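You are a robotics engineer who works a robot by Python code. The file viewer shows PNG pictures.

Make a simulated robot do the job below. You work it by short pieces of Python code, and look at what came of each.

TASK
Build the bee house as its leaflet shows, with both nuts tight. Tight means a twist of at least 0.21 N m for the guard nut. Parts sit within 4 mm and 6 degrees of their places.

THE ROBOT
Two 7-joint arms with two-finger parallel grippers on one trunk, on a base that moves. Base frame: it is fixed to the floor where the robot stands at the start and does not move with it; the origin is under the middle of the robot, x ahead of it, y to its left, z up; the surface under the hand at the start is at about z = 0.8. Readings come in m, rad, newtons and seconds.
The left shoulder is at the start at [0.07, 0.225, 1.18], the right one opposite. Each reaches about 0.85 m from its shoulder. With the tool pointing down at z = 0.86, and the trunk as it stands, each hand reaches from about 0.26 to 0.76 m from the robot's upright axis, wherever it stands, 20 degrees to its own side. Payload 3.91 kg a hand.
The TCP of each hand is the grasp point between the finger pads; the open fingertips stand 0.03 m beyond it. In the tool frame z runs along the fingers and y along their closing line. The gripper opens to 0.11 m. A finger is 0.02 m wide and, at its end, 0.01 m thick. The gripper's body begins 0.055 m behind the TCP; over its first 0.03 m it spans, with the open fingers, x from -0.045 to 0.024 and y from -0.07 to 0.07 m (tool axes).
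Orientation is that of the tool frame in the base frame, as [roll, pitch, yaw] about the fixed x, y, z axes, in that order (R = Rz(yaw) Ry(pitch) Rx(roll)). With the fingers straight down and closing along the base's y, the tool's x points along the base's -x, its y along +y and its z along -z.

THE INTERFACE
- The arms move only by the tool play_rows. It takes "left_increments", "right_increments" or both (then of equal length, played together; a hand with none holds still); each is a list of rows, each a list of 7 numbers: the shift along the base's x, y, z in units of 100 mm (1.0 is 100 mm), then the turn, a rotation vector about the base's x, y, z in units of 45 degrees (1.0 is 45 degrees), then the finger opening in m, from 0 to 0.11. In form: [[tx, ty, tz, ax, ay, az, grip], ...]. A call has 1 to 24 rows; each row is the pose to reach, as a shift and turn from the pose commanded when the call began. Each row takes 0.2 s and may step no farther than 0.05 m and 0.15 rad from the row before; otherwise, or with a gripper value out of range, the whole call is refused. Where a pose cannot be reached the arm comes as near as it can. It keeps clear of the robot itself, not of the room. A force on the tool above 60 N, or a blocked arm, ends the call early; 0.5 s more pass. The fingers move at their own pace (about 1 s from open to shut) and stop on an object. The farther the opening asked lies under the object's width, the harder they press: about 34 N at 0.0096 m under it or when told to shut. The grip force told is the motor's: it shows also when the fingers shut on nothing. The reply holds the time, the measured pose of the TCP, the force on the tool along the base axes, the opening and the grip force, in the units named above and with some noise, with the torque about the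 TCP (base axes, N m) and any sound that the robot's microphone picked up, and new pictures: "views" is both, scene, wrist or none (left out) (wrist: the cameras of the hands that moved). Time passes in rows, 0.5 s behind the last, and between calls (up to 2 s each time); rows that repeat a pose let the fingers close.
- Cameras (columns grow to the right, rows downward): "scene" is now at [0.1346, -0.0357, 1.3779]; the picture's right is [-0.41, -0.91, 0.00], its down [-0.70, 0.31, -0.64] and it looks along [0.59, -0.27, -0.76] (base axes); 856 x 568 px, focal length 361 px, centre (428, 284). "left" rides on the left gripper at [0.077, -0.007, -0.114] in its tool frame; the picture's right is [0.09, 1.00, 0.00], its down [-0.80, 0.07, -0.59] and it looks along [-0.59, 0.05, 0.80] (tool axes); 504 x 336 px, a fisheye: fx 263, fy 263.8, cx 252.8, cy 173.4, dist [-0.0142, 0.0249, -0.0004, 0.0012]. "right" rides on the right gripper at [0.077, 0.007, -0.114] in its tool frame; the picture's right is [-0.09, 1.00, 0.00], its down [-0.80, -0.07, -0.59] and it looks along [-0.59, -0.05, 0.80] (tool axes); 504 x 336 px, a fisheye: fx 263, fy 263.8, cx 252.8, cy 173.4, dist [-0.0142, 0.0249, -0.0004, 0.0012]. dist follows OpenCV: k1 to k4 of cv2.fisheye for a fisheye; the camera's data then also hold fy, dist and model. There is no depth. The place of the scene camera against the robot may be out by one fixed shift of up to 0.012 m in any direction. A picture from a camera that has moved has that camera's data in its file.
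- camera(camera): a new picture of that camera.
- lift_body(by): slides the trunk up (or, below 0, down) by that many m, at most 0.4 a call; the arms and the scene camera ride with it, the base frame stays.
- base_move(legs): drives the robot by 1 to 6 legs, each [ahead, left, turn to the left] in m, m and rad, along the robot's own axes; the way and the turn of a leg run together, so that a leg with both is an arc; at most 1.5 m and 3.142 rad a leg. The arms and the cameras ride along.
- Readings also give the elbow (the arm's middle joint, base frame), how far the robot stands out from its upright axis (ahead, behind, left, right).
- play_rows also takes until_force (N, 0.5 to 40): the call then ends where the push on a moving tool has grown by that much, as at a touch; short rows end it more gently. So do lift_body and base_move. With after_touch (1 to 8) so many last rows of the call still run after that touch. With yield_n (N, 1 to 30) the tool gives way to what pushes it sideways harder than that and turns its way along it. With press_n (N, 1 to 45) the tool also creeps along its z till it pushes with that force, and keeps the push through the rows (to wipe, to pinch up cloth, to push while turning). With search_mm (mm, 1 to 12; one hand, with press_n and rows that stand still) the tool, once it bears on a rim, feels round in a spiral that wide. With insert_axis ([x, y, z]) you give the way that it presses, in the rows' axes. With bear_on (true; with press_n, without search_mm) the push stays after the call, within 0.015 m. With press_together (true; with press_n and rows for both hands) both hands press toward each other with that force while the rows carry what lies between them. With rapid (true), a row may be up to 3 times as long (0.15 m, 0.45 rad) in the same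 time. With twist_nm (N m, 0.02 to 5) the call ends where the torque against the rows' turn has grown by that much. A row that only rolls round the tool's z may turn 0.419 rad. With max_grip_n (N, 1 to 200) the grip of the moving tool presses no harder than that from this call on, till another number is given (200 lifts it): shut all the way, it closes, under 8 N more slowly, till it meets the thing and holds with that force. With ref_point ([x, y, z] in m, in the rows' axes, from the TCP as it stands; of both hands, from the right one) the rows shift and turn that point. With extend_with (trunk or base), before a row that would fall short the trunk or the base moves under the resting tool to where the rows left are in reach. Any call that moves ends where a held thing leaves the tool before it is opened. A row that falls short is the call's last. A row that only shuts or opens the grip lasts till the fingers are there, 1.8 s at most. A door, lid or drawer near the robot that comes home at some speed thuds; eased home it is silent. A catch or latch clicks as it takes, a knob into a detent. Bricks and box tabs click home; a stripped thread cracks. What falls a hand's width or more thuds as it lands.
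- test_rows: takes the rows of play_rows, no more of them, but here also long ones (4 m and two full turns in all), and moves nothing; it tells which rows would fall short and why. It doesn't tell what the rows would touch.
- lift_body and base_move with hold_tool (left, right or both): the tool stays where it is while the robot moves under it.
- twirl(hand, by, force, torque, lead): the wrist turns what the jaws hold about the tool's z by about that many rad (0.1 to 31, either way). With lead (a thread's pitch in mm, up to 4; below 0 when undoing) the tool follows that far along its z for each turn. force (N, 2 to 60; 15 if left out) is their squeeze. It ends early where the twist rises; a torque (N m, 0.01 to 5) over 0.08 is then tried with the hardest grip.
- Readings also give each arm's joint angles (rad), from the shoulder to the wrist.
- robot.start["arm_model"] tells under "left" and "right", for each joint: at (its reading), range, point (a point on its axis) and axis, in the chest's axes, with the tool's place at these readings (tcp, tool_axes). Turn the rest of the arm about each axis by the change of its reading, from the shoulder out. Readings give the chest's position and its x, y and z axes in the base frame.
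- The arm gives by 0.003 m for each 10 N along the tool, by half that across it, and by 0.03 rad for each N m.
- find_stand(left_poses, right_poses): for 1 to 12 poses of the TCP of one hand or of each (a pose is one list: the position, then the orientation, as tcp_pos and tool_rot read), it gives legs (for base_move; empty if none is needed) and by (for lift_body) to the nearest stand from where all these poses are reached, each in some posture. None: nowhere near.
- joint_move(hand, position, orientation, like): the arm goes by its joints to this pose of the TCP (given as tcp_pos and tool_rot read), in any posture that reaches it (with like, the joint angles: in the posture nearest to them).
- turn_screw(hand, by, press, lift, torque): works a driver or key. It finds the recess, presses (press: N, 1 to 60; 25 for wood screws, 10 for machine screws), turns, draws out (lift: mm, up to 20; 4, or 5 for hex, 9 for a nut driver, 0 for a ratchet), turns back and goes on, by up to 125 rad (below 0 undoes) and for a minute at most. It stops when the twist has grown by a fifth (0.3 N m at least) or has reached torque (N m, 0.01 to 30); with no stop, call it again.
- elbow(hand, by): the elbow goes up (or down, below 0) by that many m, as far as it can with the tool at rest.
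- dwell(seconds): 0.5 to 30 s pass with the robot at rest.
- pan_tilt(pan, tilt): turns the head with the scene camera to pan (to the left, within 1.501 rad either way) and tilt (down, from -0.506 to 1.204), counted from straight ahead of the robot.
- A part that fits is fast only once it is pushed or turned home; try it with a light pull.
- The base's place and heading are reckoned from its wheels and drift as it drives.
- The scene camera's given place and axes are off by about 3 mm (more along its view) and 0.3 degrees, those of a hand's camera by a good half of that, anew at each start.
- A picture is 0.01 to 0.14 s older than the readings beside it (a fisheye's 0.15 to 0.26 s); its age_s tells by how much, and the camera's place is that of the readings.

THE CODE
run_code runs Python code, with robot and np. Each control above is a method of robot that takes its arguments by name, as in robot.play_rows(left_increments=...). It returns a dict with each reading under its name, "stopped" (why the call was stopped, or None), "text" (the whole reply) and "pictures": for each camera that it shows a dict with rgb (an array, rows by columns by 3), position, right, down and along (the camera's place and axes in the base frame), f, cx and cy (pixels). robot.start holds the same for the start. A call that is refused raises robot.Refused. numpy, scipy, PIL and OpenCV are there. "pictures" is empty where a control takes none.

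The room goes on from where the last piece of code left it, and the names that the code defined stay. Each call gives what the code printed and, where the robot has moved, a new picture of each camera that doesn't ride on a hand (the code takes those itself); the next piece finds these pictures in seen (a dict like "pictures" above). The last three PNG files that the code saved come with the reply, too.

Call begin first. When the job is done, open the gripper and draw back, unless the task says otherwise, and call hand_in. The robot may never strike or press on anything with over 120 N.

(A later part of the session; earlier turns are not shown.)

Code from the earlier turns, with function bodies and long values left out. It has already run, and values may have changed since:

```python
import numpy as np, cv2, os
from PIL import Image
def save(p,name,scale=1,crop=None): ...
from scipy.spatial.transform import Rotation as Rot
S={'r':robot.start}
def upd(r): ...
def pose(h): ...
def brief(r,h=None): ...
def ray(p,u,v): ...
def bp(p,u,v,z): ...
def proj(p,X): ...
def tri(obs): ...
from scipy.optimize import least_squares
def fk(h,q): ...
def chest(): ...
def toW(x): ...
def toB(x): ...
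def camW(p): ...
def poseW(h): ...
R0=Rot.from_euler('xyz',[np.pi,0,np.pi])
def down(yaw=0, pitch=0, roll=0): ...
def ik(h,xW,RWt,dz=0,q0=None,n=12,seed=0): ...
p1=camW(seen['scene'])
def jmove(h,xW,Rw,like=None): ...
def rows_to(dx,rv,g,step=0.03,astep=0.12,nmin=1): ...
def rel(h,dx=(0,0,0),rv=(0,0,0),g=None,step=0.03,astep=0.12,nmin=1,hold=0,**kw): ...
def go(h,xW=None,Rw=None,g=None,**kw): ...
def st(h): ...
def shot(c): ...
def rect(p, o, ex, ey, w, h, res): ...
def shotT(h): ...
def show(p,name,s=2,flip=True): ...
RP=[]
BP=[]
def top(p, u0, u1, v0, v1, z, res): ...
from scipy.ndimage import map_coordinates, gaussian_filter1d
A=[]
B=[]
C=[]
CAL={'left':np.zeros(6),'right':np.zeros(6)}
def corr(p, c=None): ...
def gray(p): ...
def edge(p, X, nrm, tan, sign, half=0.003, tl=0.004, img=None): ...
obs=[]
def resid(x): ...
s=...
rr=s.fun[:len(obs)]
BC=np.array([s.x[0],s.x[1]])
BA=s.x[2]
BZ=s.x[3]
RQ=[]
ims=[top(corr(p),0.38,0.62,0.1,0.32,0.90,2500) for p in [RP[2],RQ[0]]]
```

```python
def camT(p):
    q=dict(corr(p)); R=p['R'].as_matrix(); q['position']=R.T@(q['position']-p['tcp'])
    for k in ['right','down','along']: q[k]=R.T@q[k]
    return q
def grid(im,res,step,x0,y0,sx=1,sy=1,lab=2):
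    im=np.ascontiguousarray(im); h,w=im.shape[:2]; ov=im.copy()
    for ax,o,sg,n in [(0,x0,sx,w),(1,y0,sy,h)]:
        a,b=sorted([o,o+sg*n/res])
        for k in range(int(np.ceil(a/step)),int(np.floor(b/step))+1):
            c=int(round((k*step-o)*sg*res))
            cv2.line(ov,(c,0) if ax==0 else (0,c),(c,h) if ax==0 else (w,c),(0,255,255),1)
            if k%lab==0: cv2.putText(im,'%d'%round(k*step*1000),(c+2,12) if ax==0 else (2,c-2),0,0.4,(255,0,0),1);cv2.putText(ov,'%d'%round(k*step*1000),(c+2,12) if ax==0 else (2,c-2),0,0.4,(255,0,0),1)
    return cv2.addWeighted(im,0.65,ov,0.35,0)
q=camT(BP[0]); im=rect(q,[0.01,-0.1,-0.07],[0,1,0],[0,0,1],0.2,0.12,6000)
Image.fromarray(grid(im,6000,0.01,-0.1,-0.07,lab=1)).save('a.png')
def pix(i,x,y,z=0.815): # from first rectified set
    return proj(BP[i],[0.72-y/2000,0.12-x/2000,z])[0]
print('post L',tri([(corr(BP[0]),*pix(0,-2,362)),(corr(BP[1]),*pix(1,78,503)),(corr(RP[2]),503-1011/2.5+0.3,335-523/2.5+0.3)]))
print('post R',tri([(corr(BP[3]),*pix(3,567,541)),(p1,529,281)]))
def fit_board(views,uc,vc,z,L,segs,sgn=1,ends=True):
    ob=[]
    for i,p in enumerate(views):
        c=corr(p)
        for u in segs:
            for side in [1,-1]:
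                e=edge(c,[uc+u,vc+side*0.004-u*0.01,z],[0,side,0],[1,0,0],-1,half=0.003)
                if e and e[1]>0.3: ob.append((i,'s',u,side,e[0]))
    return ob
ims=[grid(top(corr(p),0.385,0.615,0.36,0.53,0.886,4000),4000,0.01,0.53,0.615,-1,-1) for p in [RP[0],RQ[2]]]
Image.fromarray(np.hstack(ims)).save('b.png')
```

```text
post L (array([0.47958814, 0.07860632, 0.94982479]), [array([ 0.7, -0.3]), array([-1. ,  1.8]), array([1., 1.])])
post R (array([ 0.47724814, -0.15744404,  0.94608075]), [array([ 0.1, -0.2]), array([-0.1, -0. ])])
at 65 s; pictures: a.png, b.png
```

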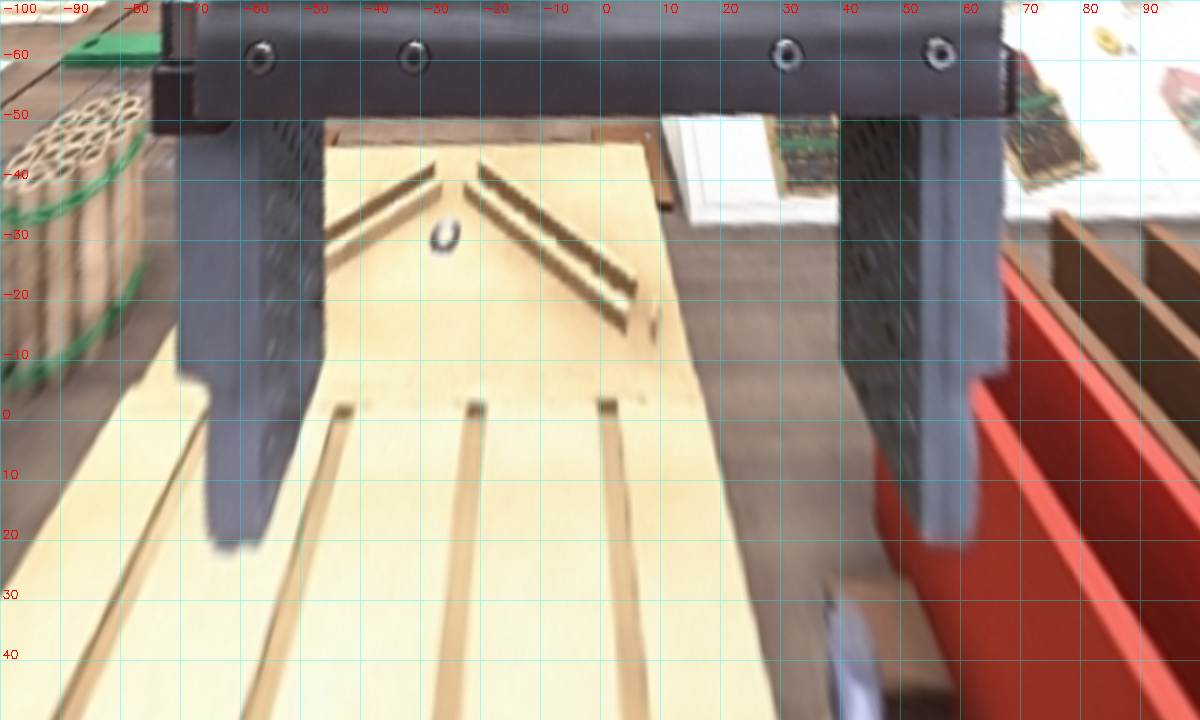

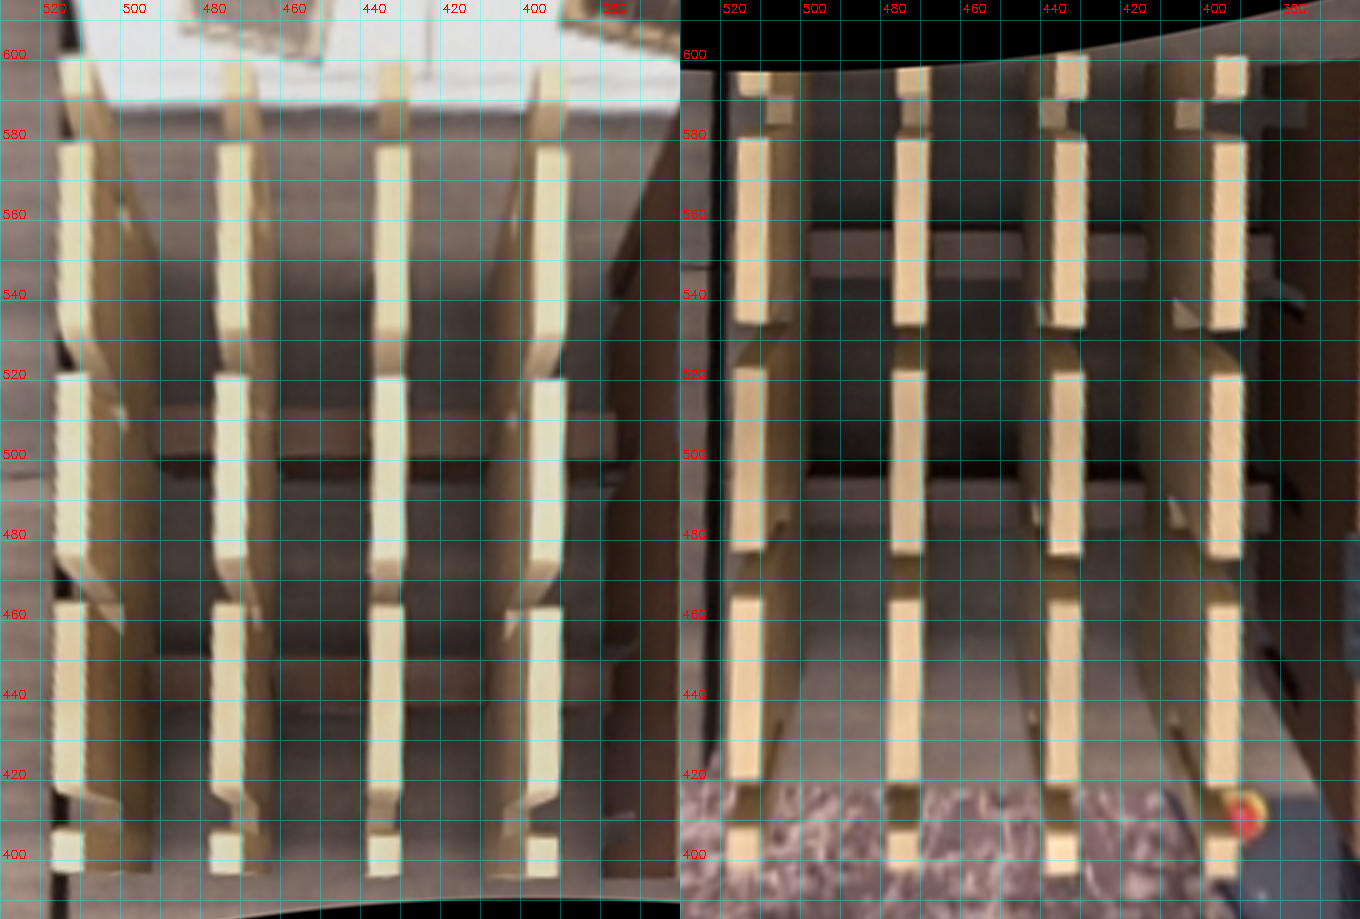

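```python
go('left',[0.5,0.15,1.02],down(180))
go('left',[0.47,-0.039,1.0],down(180))
for x,yaw,pit in [([0.45,-0.039,0.89],180,0),([0.55,-0.039,0.89],180,0),([0.56,-0.039,0.90],180,-20)]:
    go('left',x,Rot.from_euler('y',-pit,degrees=True)*down(yaw)); st('left'); BP.append(shotT('left'))
go('left',[0.5,-0.039,1.0],down(180))
go('left',[0.5,-0.01,1.0],down(-90))
go('left',[0.47,0.0,1.0],down(-20))
go('left',[0.45,-0.02,0.9],down(-20)); st('left'); BP.append(shotT('left'))
rel('left',g=0.008,hold=7); st('left'); pc=shotT('left')
q=camT(pc); im=rect(q,[0.01,-0.05,-0.07],[0,1,0],[0,0,1],0.1,0.12,7000)
Image.fromarray(grid(im,7000,0.01,-0.05,-0.07,lab=1)).save('a.png')
ims=[top(corr(p),0.34,0.72,-0.2,0.12,0.817,1200) for p in BP[4:]]
Image.fromarray(np.hstack(ims)).save('b.png')
```

```text
left W [ 0.4511 -0.0395  0.8875] rpy [-9.0000e-02 -1.1000e-01 -1.7983e+02] F [-0.4  0.6 -0.3] T [-0.01 -0.    0.  ] w 0.1099 gf 0.1 q [ 1.92  0.02 -2.07  1.57 -1.08  0.34 -0.02] 
left W [ 0.5484 -0.0385  0.8925] rpy [-9.0000e-02  4.0000e-01 -1.7994e+02] F [-0.7  0.1 -0.3] T [-0.01 -0.    0.  ] w 0.1099 gf 0.1 q [ 1.86 -0.12 -2.19  1.12 -1.08  0.53 -0.28] 
!! left hand out of reach, approached as far as the arm can: row 3 (row 3: the arm can't take that pose from this posture; short by 0.005 m and 0.122 rad)
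left W [ 0.5566 -0.0391  0.8979] rpy [ 3.0000e-02 -1.3240e+01 -1.7983e+02] F [-0.1  0.3 -0.4] T [ 0.01  0.03 -0.03] w 0.1099 gf 0.0 q [ 1.78 -0.35 -2.46  0.68 -1.16  1.05 -0.5 ] 
left W [ 0.451  -0.0242  0.9014] rpy [  0.21  -0.   -20.14] F [0.7 0.3 0. ] T [-0.01 -0.    0.  ] w 0.1099 gf 0.0 q [ 1.92  0.09 -2.04  1.62 -1.12  0.33  2.75] 
left W [ 0.451  -0.0238  0.9016] rpy [  0.38   0.06 -19.92] F [0.3 0.5 0.5] T [-0.03  0.01 -0.03] w 0.0077 gf 0.1 q [ 1.92  0.08 -2.04  1.62 -1.13  0.32  2.75]
at 88 s; pictures: scene, a.png, b.png
```

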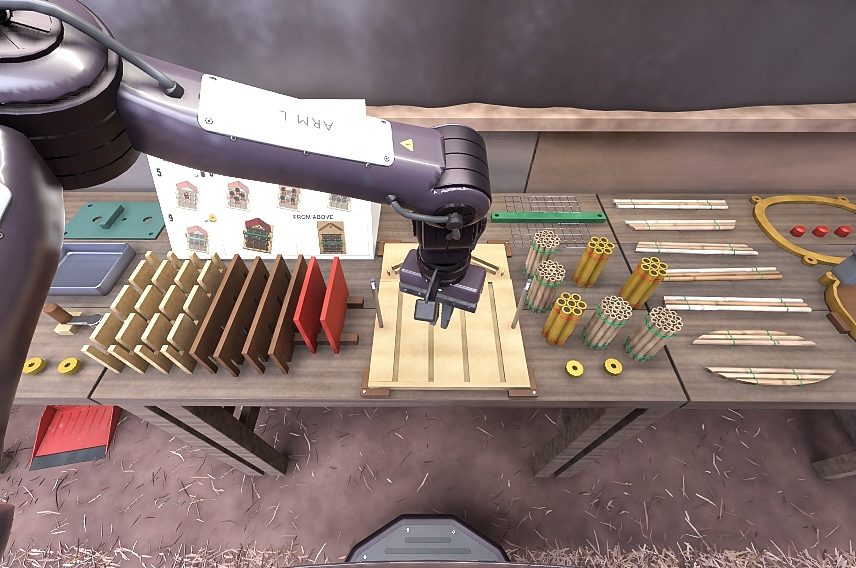

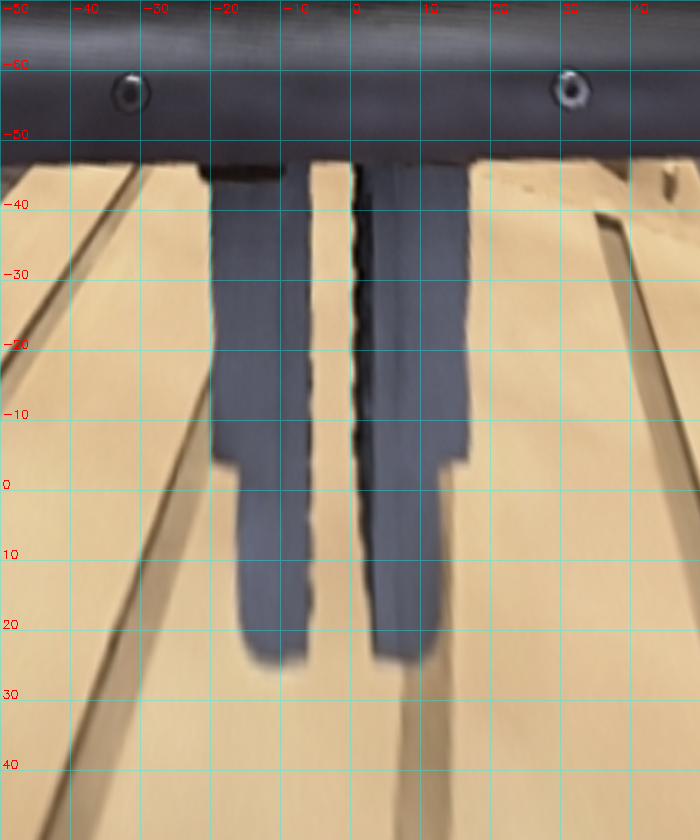

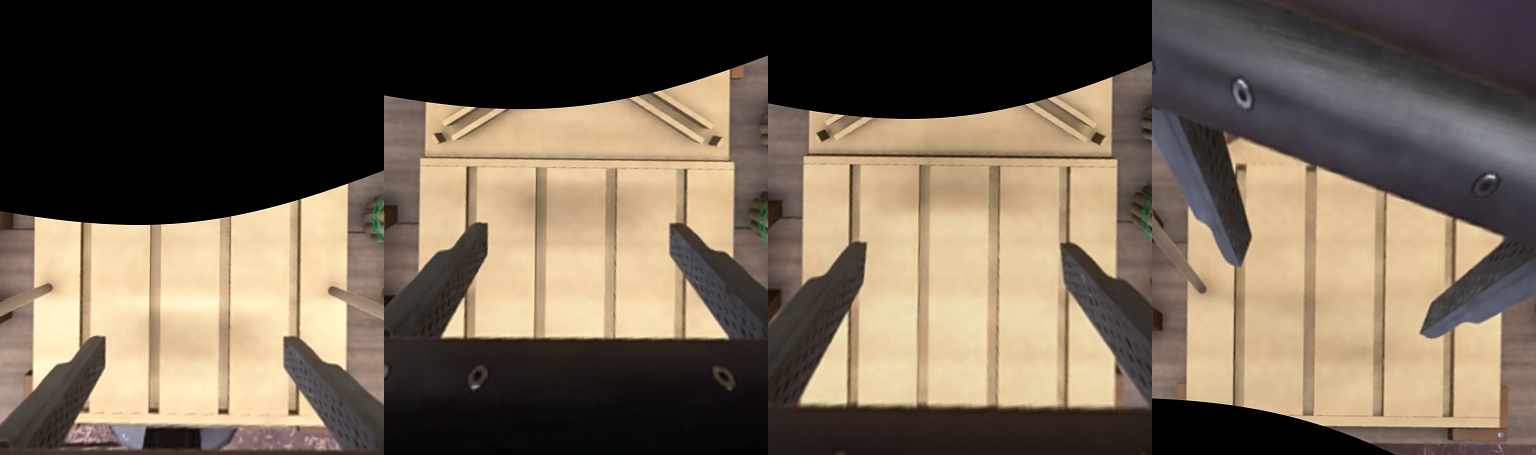

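```python
for p in BP+[pc]:
    q=camT(p); print(np.round(q['position']*1000,1),np.round(q['along'],4),np.round(q['right'],4))
show(pc,'a.png'); show(BP[-1],'b.png')
def bpt(lu,lv,z=None):
    return np.array([BC[0]+lu*np.cos(BA)-lv*np.sin(BA),BC[1]+lu*np.sin(BA)+lv*np.cos(BA),BZ if z is None else z])
def groove_obs(views):
    obs=[]
    for i,p in enumerate(views):
        c=corr(p); eu=np.array([np.cos(BA),np.sin(BA),0]); ev=np.array([-np.sin(BA),np.cos(BA),0])
        for k in range(4):
            lv=(1.5-k)*0.058
            for lu in np.arange(-0.09,0.095,0.02):
                for side in [1,-1]:
                    e=edge(c,bpt(lu,lv+side*0.0045),ev*side,eu,1,half=0.0022)
                    if e and e[1]>0.8 and e[2][-5:].mean()>150 and e[2].min()>60: obs.append((i,'s',k,side,proj(c,e[0])[0]))
            for side in [1,-1]:
                e=edge(c,bpt(side*0.104,lv),eu*side,ev,1,half=0.003,tl=0.0015)
                if e and e[1]>0.8 and e[2][-5:].mean()>150: obs.append((i,'e',k,side,proj(c,e[0])[0]))
    return obs
obs=groove_obs(BP)
s=least_squares(resid,s.x,loss='soft_l1',f_scale=0.3,x_scale=0.001)
print(np.round(s.x,5)); rr=s.fun[:len(obs)]
for i in range(len(BP)):
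    print(i,np.round([np.mean([r_/0.4 for r_,o in zip(rr,obs) if o[0]==i and o[1]=='s' and o[2]==k]) for k in range(4)],2),np.round([r_ for r_,o in zip(rr,obs) if o[0]==i and o[1]=='e'],2))
```

```text
[  76.7   -8.3 -118.6] [-0.591   0.0544  0.8049] [ 0.0864  0.9963 -0.0039]
[  78.2   -5.3 -115.9] [-0.5926  0.0534  0.8038] [ 0.0872  0.9962 -0.0019]
[  79.2   -6.2 -115.4] [-0.5925  0.0539  0.8037] [ 0.0857  0.9963 -0.0036]
[  78.5   -8.3 -116. ] [-0.5908  0.0537  0.805 ] [ 0.0867  0.9962 -0.0029]
[  79.    -7.1 -116.6] [-0.5908  0.0547  0.805 ] [ 0.0883  0.9961 -0.0029]
[  77.7   -6.2 -116.1] [-0.5927  0.0528  0.8037] [ 0.0848  0.9964 -0.0029]
[  78.4   -6.5 -116.9] [-0.5913  0.0529  0.8047] [ 0.0848  0.9964 -0.0032]
[  77.9   -7.6 -115.7] [-0.5921  0.0545  0.804 ] [ 0.0876  0.9962 -0.003 ]
[  77.8   -8.1 -115.2] [-0.5945  0.053   0.8023] [ 0.0837  0.9965 -0.0039]
[ 4.7859e-01 -3.9090e-02 -1.5120e-02  8.1461e-01  5.8390e-02  9.1900e-03
  2.0786e-01  1.9100e-03 -2.2400e-03  2.4000e-04 -1.1200e-03 -5.3800e-03
  3.3500e-03]
0 [ 0.63  0.19 -0.03 -0.12] [0.38 0.37 0.47]
1 [0.25 0.32 0.47 0.51] [-0.01 -0.42  0.12 -0.43 -0.06 -0.14 -0.13]
2 [-0.55 -0.26 -0.39 -0.14] [-0.13 -0.38 -0.29 -0.23 -0.35 -0.17 -0.31 -0.22]
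3 [-0.11  0.02  0.2   0.36] [0.28 0.38 0.77 0.23 0.47 0.38 0.36 0.43]
4 [-0.08 -0.01  0.07  0.35] [0.21 0.9  1.37 1.05]
5 [-0.2  -0.35 -0.64 -0.65] [-1.29 -1.2  -1.21 -1.32]
6 [ 0.19  0.25  0.1  -0.05] [ 0.15  0.01 -0.03  0.13]
7 [-0.08 -0.29 -0.38 -0.65] [ 0.09 -1.25 -1.24]
at 88 s; pictures: a.png, b.png
```

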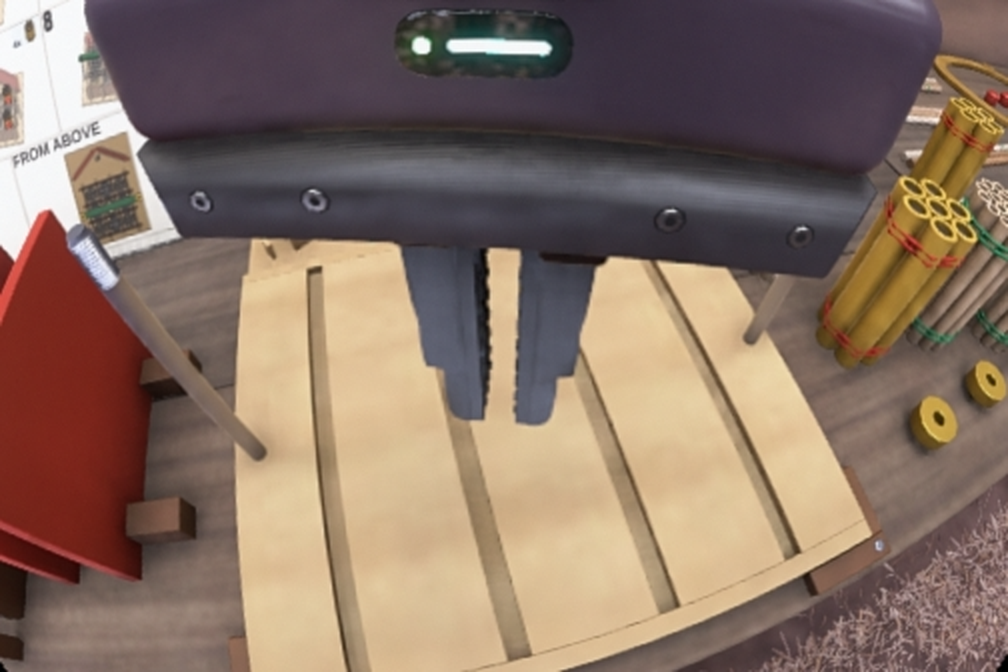

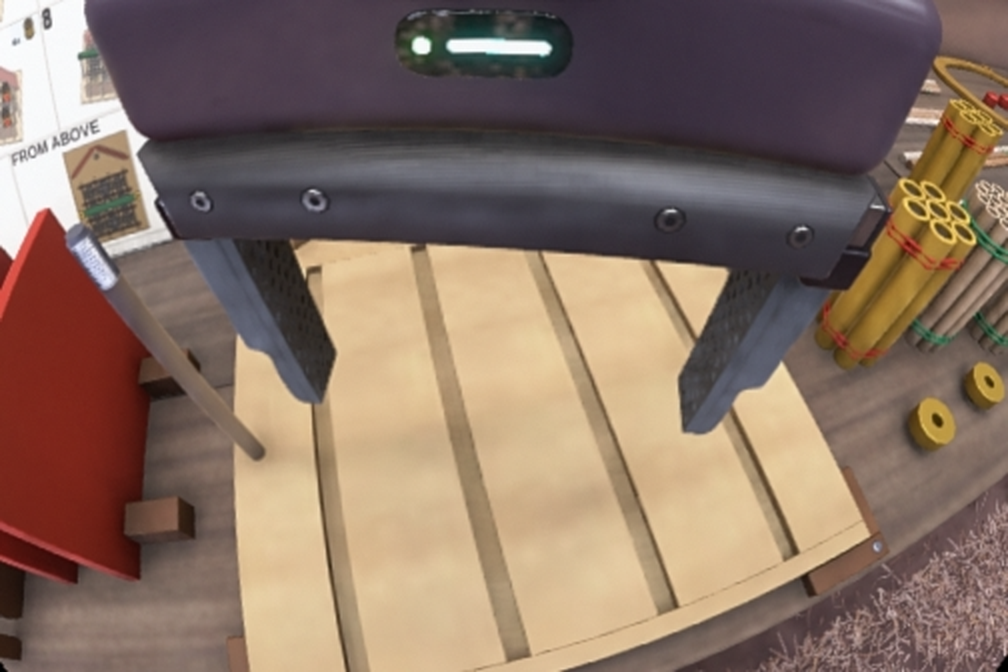

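```python
rel('left',g=0.11,hold=5)
def est_tcp(p):
    # TCP from the camera pose with the nominal mount
    M=np.stack([p['right'],p['down'],p['along']],1); return p['position'],M
T=[]
for i,d in enumerate([(0,0,0),(0.003,0,0),(0,0.003,0),(0,0,0.003),(-0.003,0,0),(0,-0.003,0),(0,0,-0.003),(0,0,0),(0.02,0,0),(-0.02,0,0)]):
    rel('left',d,hold=1); T.append(shotT('left'))
def g32(p): return cv2.cvtColor(top(corr(p),0.39,0.49,-0.15,0.06,0.816,3000),cv2.COLOR_RGB2GRAY).astype(np.float32)
ref=g32(T[0])
for p in T:
    c=corr(p)
    ob=groove_obs([p]); lv=[];lu=[]
    for i,t,k,side,uv in ob:
        X=bp(c,uv[0],uv[1],BZ); d=X[:2]-BC; a=BA
        if t=='s': lv.append([d[0]*np.cos(a)+d[1]*np.sin(a),-d[0]*np.sin(a)+d[1]*np.cos(a)-((1.5-k)*0.058+side*0.0045)])
        else: lu.append(d[0]*np.cos(a)+d[1]*np.sin(a)-side*0.104)
    lv=np.array(lv); f=np.polyfit(lv[:,0],lv[:,1],1)
    print('tcp',np.round(p['tcp']*1000,1),'cam',np.round(p['position']*1000,1),np.round(p['along'],4),'camT',np.round(camT(p)['position']*1000,1),'dv',np.round(f*1000,2),'du',np.round(np.mean(lu)*1000,2))
```

```text
tcp [450.1 -22.9 901. ] cam [ 377.6   -4.9 1017.1] [ 0.5724 -0.1508 -0.806 ] camT [  75.6   -8.2 -116.5] dv [-0.55 -1.44] du -0.57
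tcp [455.3 -21.9 901.1] cam [ 381.8   -3.5 1018.7] [ 0.5732 -0.1521 -0.8052] camT [  76.5   -8.2 -118. ] dv [-0.81 -0.64] du 1.4
tcp [453.9 -19.1 902. ] cam [ 3.8040e+02 -3.0000e-01  1.0171e+03] [ 0.5739 -0.1511 -0.8048] camT [  76.7   -7.7 -115.5] dv [-0.23 -0.12] du -0.13
tcp [453.7 -19.4 904.1] cam [ 3.8020e+02 -8.0000e-01  1.0199e+03] [ 0.5738 -0.1525 -0.8048] camT [  76.7   -8.  -116.2] dv [-0.59 -1.16] du -0.22
tcp [450.1 -18.4 903.9] cam [ 3.7620e+02 -3.0000e-01  1.0191e+03] [ 0.5732 -0.1515 -0.8053] camT [  76.9   -8.5 -115.6] dv [-1.52 -0.2 ] du -0.98
tcp [451.2 -20.4 904.7] cam [ 375.5   -3.3 1018.3] [ 0.5728 -0.1514 -0.8056] camT [  78.3  -10.2 -114. ] dv [-0.88 -1.11] du -1.8
tcp [451.6 -20.7 900.8] cam [ 376.5   -2.2 1015.8] [ 0.5736 -0.1528 -0.8048] camT [  78.2   -8.6 -115.4] dv [-2.3  -0.33] du -0.77
tcp [451.7 -20.6 900.8] cam [ 376.6   -2.1 1015.9] [ 0.5737 -0.1527 -0.8048] camT [  78.2   -8.6 -115.5] dv [-2.06 -0.31] du -0.7
tcp [469.2 -22.3 901.7] cam [ 397.8   -2.2 1017.4] [ 0.5726 -0.1525 -0.8056] camT [  75.3   -5.9 -116.1] dv [-1.47 -0.43] du 0.5
tcp [450.5 -19.7 901.4] cam [ 3.7580e+02 -9.0000e-01  1.0183e+03] [ 0.5724 -0.1523 -0.8057] camT [  77.9   -8.2 -117.3] dv [-1.99 -0.23] du -2.2
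at 101 s; pictures: scene
```

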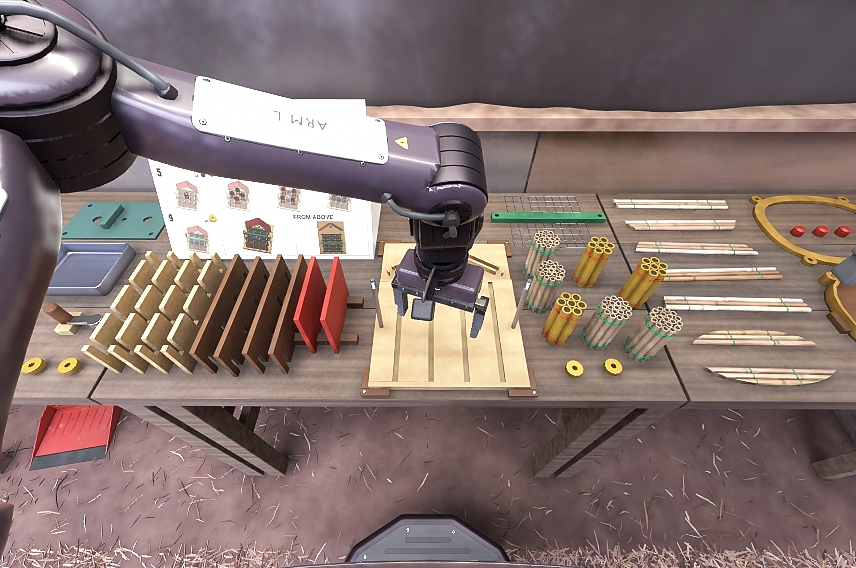

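```python
def Mof(p):
    M=np.stack([p['right'],p['down'],p['along']],1); U,_,Vt=np.linalg.svd(M); return U@Vt
allp=RP+RQ+BP+[pc]+T
NOM={}
NOM['left']=(np.mean([p['R'].inv().apply(p['position']-p['tcp']) for p in allp],0), Rot.from_matrix(np.array([p['R'].as_matrix().T@Mof(p) for p in allp])).mean().as_matrix())
print(NOM['left'])
def toolcam(p,h=None,c=None):
    h=h or p['hand']; t,M=NOM[h]; q=dict(p); q['position']=t; q['right'],q['down'],q['along']=M.T
    return corr(q,CAL[h] if c is None else c)
# finger edges (outer edges, near face) in the shut picture
CAL['left']=np.zeros(6)
q=toolcam(pc); fob=[]
for z,y in [(-0.038,0.018),(-0.03,0.018),(-0.02,0.018),(-0.012,0.018),(0.003,0.0142),(0.009,0.0142),(0.014,0.014)]:
    pair=[]
    for side in [1,-1]:
        e=edge(q,[0.01,side*y-0.0005,z],[0,side,0],[0,0,1],1,half=0.003,tl=0.002); pair.append(e[0] if e else None)
    if pair[0] is not None and pair[1] is not None:
        print(z,np.round([(pair[0][1]+pair[1][1])*500,(pair[0][1]-pair[1][1])*1000],2)); fob.append([proj(q,a)[0] for a in pair])
def bpx(q,uv,x):
    d=ray(q,*uv); return q['position']+d*(x-q['position'][0])/d[0]
VV=BP+[T[0],T[3],T[8]]
CAL['left']=s.x[7:].copy(); obs=groove_obs(VV)
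def moved(p,d):
    q=dict(p); q['position']=p['position']+d[:3]; M=Rot.from_rotvec(d[3:]).as_matrix()@Mof(p); q['right'],q['down'],q['along']=M.T; return q
def rays(p,uv):
    uv=np.atleast_2d(uv); xd=(uv[:,0]-p['cx'])/p['f']; yd=(uv[:,1]-p['cy'])/p['fy']; td=np.hypot(xd,yd); k=p['dist']; t=td.copy()
    for _ in range(8):
        t-=(t*(1+k[0]*t**2+k[1]*t**4+k[2]*t**6+k[3]*t**8)-td)/(1+3*k[0]*t**2+5*k[1]*t**4+7*k[2]*t**6+9*k[3]*t**8)
    s_=np.sin(t)/np.maximum(td,1e-9); return np.stack([xd*s_,yd*s_,np.cos(t)],1)
OI=np.array([o[0] for o in obs]); OS=np.array([o[1]=='s' for o in obs]); OK_=np.array([o[2] for o in obs]); OD=np.array([o[3] for o in obs]); OR=rays(VV[0],np.array([o[4] for o in obs]))
def resid2(x):
    uc,vc,a,z,sp,w,L=x[:7]; c=x[7:13]; nu=x[13:].reshape(-1,6)
    cams=[corr(moved(p,n),c) for p,n in zip(VV,nu)]
    Ms=np.array([Mof(q) for q in cams])[OI]; O=np.array([q['position'] for q in cams])[OI]
    D=np.einsum('nij,nj->ni',Ms,OR); X=O+D*((z-O[:,2])/D[:,2])[:,None]; d=X[:,:2]-[uc,vc]
    lu=d[:,0]*np.cos(a)+d[:,1]*np.sin(a); lv=-d[:,0]*np.sin(a)+d[:,1]*np.cos(a)
    r1=np.where(OS,(lv-((1.5-OK_)*sp+OD*w/2))/0.0005,(lu-OD*L/2)/0.0004)
    q=toolcam(pc,c=c); r2=[(bpx(q,a_,0.01)[1]+bpx(q,b_,0.01)[1])/2/0.0002 for a_,b_ in fob]
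    return np.r_[r1,r2,c[:3]/0.0016,c[3:]/0.003,(nu[:,:3]/0.0007).ravel(),(nu[:,3:]/0.0007).ravel()]
s2=least_squares(resid2,np.r_[s.x,np.zeros(6*len(VV))],loss='soft_l1',f_scale=1.5,x_scale=0.001)
print(np.round(s2.x[:13],5)); print(np.round(s2.x[13:].reshape(-1,6)*1000,2)); print(np.std(s2.fun[:len(obs)]),s2.fun[len(obs):len(obs)+len(fob)])
J=s2.jac; print(np.round(np.sqrt(np.diag(np.linalg.inv(J.T@J)))[:13]*1000,2))
```

```text
(array([ 0.07661112, -0.00702791, -0.11561203]), array([[ 8.76292353e-02, -8.01337836e-01, -5.91759064e-01],
       [ 9.96153061e-01,  7.07555017e-02,  5.16985244e-02],
       [ 4.42225822e-04, -5.94012905e-01,  8.04455389e-01]]))
-0.038 [-0.5 36.6]
-0.03 [-0.55 36.5 ]
-0.02 [-0.65 36.1 ]
-0.012 [-0.55 36.5 ]
0.003 [-0.05 30.7 ]
0.009 [-0.1 30.4]
0.014 [-0.15 30.3 ]
[ 4.7843e-01 -3.9100e-02 -7.8700e-03  8.1773e-01  5.7830e-02  9.1100e-03
  2.0645e-01  4.1000e-04 -5.3000e-04  4.5000e-04  7.3000e-04  3.0000e-05
 -1.4400e-03]
[[-0.18 -0.55 -1.56 -0.19  0.24  0.15]
 [-0.05 -0.15  0.03 -0.21 -0.2  -0.82]
 [ 0.15  0.23  0.28  0.15  0.16  0.1 ]
 [-0.7  -0.29  0.38  0.11  0.39 -0.42]
 [-0.2  -0.77  0.92 -0.28  0.05 -0.15]
 [ 1.03  0.35  0.02  0.04 -0.13  0.19]
 [-0.55 -0.31  0.31 -0.02  0.18  0.06]
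 [ 0.59  0.5  -0.08  0.04  0.07  0.36]
 [ 0.16  0.87  0.34  0.02 -0.01 -0.05]
 [ 0.35  0.37 -0.81  0.04  0.19  0.42]
 [-0.43 -0.2  -0.41 -0.05  0.23  0.2 ]]
0.5033495186183061 [-0.32387898 -0.60821187 -1.1523953  -0.68292193  1.75693054  1.48065948
  1.20876224]
[0.27 0.25 2.73 1.72 0.23 0.05 0.81 0.24 1.02 1.29 1.   1.67 2.28]
at 101 s; pictures: none, as the robot has not moved
```

```python
CAL['left']=s2.x[7:13].copy(); BC=s2.x[:2].copy(); BA=-0.008; BZ=0.817
EST={}
def sense(h):
    # tool pose from the camera's data and from the TCP reading
    p=camW(robot.camera(camera=h)['pictures'][h]); p['hand']=h; t,M=NOM[h]
    Rc=Rot.from_matrix(Mof(p)@M.T); xc=p['position']-Rc.apply(t); x,R=poseW(h)
    p['tcp']=x; p['R']=R; p['xm']=(x+xc)/2; p['Rm']=Rot.from_rotvec((R*Rc.inv()).as_rotvec()*0.15)*Rc
    return p
def look(h,wait=True):
    if wait: upd(robot.dwell(seconds=0.5))
    p=sense(h); x,R=p['xm'],p['Rm']
    if h in EST and EST[h] is not None and np.linalg.norm(EST[h][0]-x)<0.003:
        x=0.55*EST[h][0]+0.45*x
    EST[h]=(x,R); p['xe']=x; p['Re']=R
    return p
def cam(p,x=None,R=None):
    q=toolcam(p); x=p['xe'] if x is None else x; R=p['Re'] if R is None else R
    q['position']=x+R.apply(q['position'])
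    for k in ['right','down','along']: q[k]=R.apply(q[k])
    return q
def cur(h):
    return EST[h] if EST.get(h) is not None else poseW(h)
def mv(h,dx=(0,0,0),rv=(0,0,0),g=None,**kw):
    x,R=cur(h); r=rel(h,dx,rv,g,**kw); x=x+np.array(dx); R=Rot.from_rotvec(rv)*R; xm,Rm=poseW(h)
    if r['stopped'] or 'out of reach' in r['text'] or np.linalg.norm(xm-x)>0.004 or (Rm*R.inv()).magnitude()>0.015: EST[h]=(xm,Rm)
    else: EST[h]=(x,R)
    return r
def to(h,xW=None,Rw=None,g=None,**kw):
    x,R=cur(h)
    return mv(h,np.zeros(3) if xW is None else np.array(xW,float)-x,np.zeros(3) if Rw is None else (Rw*R.inv()).as_rotvec(),g,**kw)
def ypr(R): return np.round((R*R0.inv()).as_euler('xyz',degrees=True),2)
def strip_fit(q,z,xs,y0=0,hw=0.004,half=0.003,img=None,thr=0.25):
    pts=[]
    for x in xs:
        ee=[edge(q,[x,y0+sd*hw,z],[0,sd,0],[1,0,0],-1,half=half,tl=0.003,img=img) for sd in [1,-1]]
        if all(e is not None and e[1]>thr for e in ee):
            w=ee[0][0][1]-ee[1][0][1]
            if abs(w-2*hw)<0.0016: pts.append((x,(ee[0][0][1]+ee[1][0][1])/2,w))
    pts=np.array(pts)
    if len(pts)<3: return None
    f=np.polyfit(pts[:,0],pts[:,1],1); return f[1],f[0],pts[:,2].mean(),len(pts),np.std(pts[:,1]-np.polyval(f,pts[:,0]))
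def along_edges(q,z,y0,sl,x0,x1,img=None,thr=0.5):
    g=gray(q) if img is None else img; xs=np.arange(x0,x1,0.0001); t=np.linspace(-0.002,0.002,7)
    P=np.stack([xs[:,None]+0*t,y0+sl*xs[:,None]+t,z+0*t+0*xs[:,None]],-1); uv=proj(q,P.reshape(-1,3))
    pr=map_coordinates(g,[uv[:,1],uv[:,0]],order=3,mode='nearest').reshape(len(xs),-1).mean(1); d=gaussian_filter1d(pr,4,order=1)
    return [(round(xs[i]*1000,1),round(d[i],1)) for i in range(1,len(xs)-1) if abs(d[i])>thr and abs(d[i])>=abs(d[i-1]) and abs(d[i])>abs(d[i+1])]
def tview(p,z,x0=-0.06,x1=0.10,y0=-0.05,y1=0.05,res=5000,step=0.01):
    im=rect(toolcam(p),[x1,y0,z],[0,1,0],[-1,0,0],y1-y0,x1-x0,res); return grid(im,res,step,y0,x1,1,-1,lab=1)
EST['left']=None
to('left',[0.47,-0.02,1.0]); to('left',[0.5,0.0,1.02],down(-100)); to('left',[0.514,0.393,1.0],down(179.5))
to('left',[0.514,0.393,0.93]); p=look('left'); st('left'); print(p['xe'],ypr(p['Re']))
z=p['xe'][2]-0.886; q=toolcam(p)
f=strip_fit(q,z,np.r_[np.arange(-0.03,0.005,0.007),np.arange(0.024,0.062,0.007)]); print(f); print(along_edges(q,z,f[0],f[1],-0.06,0.09))
Image.fromarray(tview(p,z)).save('a.png')
```

```text
left W [0.5132 0.3915 0.9272] rpy [-3.0000e-02 -1.1000e-01  1.7937e+02] F [-0.2  0.   0.1] T [-0.    0.01 -0.01] w 0.1099 gf 0.1 q [ 2.13  0.93 -2.38  1.5  -1.24  0.35 -1.08] 
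[0.51383023 0.39069768 0.92717589] [ 7.0000e-02 -2.4000e-01  1.7937e+02]
None
Traceback (most recent call last):
  File "code20", line 54, in <module>
    f=strip_fit(q,z,np.r_[np.arange(-0.03,0.005,0.007),np.arange(0.024,0.062,0.007)]); print(f); print(along_edges(q,z,f[0],f[1],-0.06,0.09))
                                                                                                                       ~^^^
TypeError: 'NoneType' object is not subscriptable
at 110 s; pictures: scene
```

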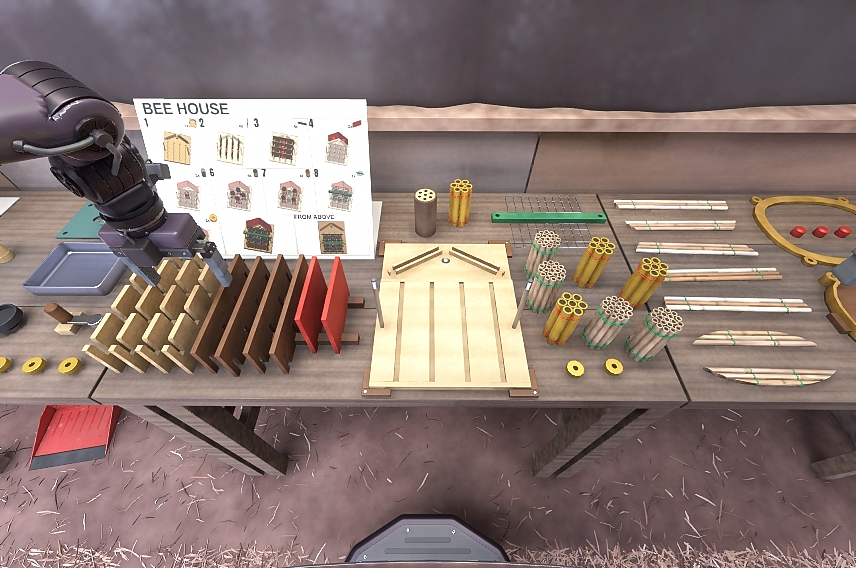

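```python
Image.fromarray(tview(p,z)).save('a.png'); show(p,'b.png',2,False)
```

```text
at 110 s; pictures: a.png, b.png
```

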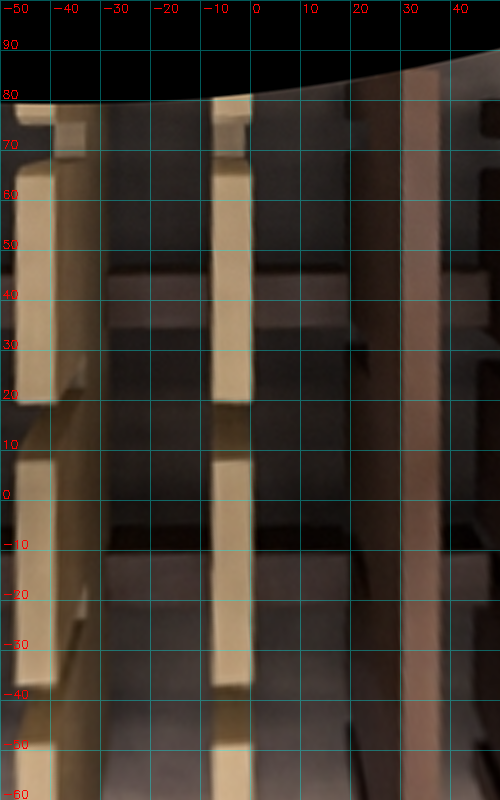

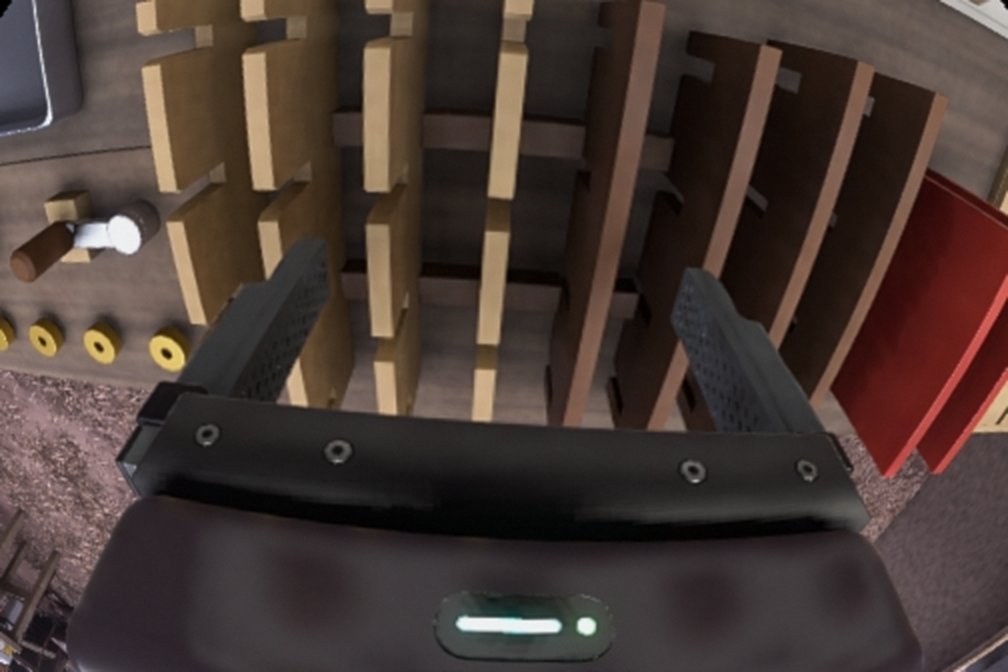

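```python
def find_strip(q,z,xs,img=None,rng=0.008):
    best=None
    for y0 in np.arange(-rng,rng+1e-9,0.002):
        f=strip_fit(q,z,xs,y0,img=img)
        if f and (best is None or f[3]>best[3] or (f[3]==best[3] and f[4]<best[4])): best=f
    return best
WX=np.r_[np.arange(-0.03,0.005,0.007),np.arange(0.024,0.062,0.007)]
def wall_meas(p,z):
    q=toolcam(p)
    for it in range(2):
        f=find_strip(q,z,WX); ed=along_edges(q,z,f[0],f[1],-0.058,0.079,thr=1.5)
        ups=[e[0] for e in ed if e[1]>0]; dn=[e[0] for e in ed if e[1]<0]
        def near(L,a): return min(L,key=lambda b:abs(b-a))
        a0,a1,b0,b1,c1=near(dn,-50),near(ups,-38),near(dn,8),near(ups,19),near(dn,65)
        pitch=((b1-a1)+(c1-b0))/2; z=q['position'][2]+(z-q['position'][2])*58/pitch
    return dict(y=f[0],yaw=f[1],th=f[2],z=z,xc=((a1+b0)/2+(b1+c1)/2-58)/2000,ed=ed,sd=f[4])
m=wall_meas(p,z); print(m)
mv('left',p['Re'].apply([m['xc']+0.015,m['y'],0]),[0,0,-m['yaw']]); p=look('left'); m=wall_meas(p,m['z']); print(m); print(p['xe'],ypr(p['Re']))
```

```text
{'y': np.float64(-0.0035536887115165334), 'yaw': np.float64(-0.0009433383036575653), 'th': np.float64(0.00813636363636362), 'z': np.float64(0.04475520081817619), 'xc': np.float64(-0.0165), 'ed': [(np.float64(-51.8), np.float64(-5.2)), (np.float64(-39.4), np.float64(6.3)), (np.float64(6.4), np.float64(-5.6)), (np.float64(18.3), np.float64(7.2)), (np.float64(64.7), np.float64(-4.3)), (np.float64(68.6), np.float64(2.8)), (np.float64(76.9), np.float64(3.0))], 'sd': np.float64(4.967197901752621e-05)}
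{'y': np.float64(-1.769099201824064e-05), 'yaw': np.float64(0.0008556266994123327), 'th': np.float64(0.00822727272727271), 'z': np.float64(0.04530836647263753), 'xc': np.float64(-0.015125), 'ed': [(np.float64(-50.0), np.float64(-3.9)), (np.float64(-38.3), np.float64(5.7)), (np.float64(8.0), np.float64(-4.7)), (np.float64(19.7), np.float64(6.8)), (np.float64(66.1), np.float64(-4.2)), (np.float64(69.9), np.float64(1.9)), (np.float64(78.3), np.float64(2.8))], 'sd': np.float64(8.774180828578165e-05)}
[0.51263255 0.39378213 0.92754621] [ 7.0000e-02 -1.4000e-01  1.7942e+02]
at 111 s; pictures: scene
```

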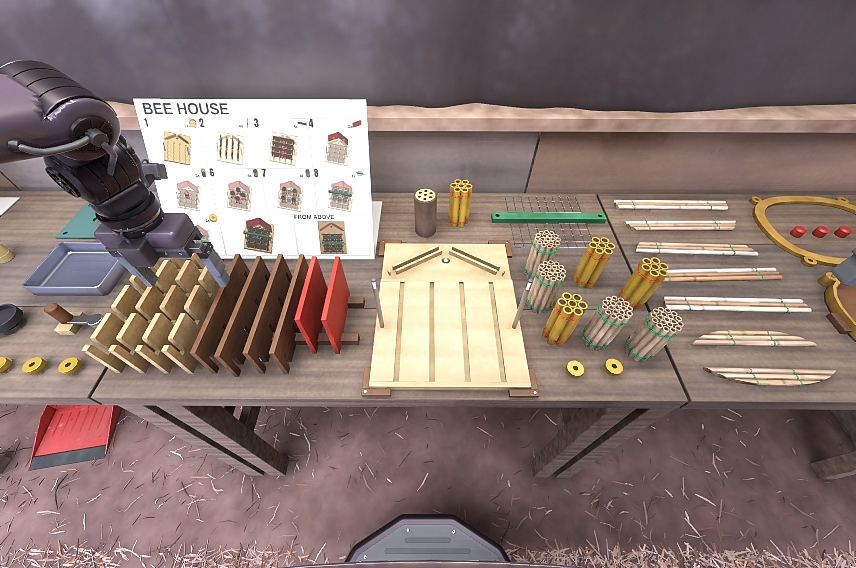

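```python
mv('left',g=0.024,hold=5)
r=mv('left',[0,0,-(m['z']-0.002)],step=0.01,until_force=5); st('left'); pg=look('left'); print(pg['xe'])
r=mv('left',g=0.0,hold=5); st('left')
r=mv('left',[0,0,0.03],step=0.005,until_force=12); st('left')
p=look('left'); Image.fromarray(tview(p,0.002)).save('a.png'); show(p,'b.png',2,False)
```

```text
left W [0.5112 0.3942 0.8865] rpy [ 3.0000e-02 -5.2000e-01  1.7931e+02] F [ 0.2 -0.3 -0.5] T [-0.01 -0.   -0.01] w 0.0237 gf 0.0 q [ 1.97  0.96 -2.27  1.47 -1.23  0.26 -1.11] 
[0.51212191 0.39385576 0.88518968]
left W [0.511  0.3947 0.8865] rpy [-9.0000e-02  1.1000e-01  1.7943e+02] F [-0.3  0.6  0.7] T [-0.02 -0.02  0.05] w 0.007 gf 34.2 q [ 1.97  0.97 -2.27  1.48 -1.23  0.25 -1.1 ] 
left W [0.511  0.3941 0.915 ] rpy [-3.0000e-02  1.1000e-01  1.7943e+02] F [ 0.5  0.1 -0.6] T [ 0.01 -0.01 -0.01] w 0.007 gf 34.2 q [ 2.03  0.98 -2.25  1.49 -1.3   0.27 -1.12]
at 120 s; pictures: scene, a.png, b.png
```

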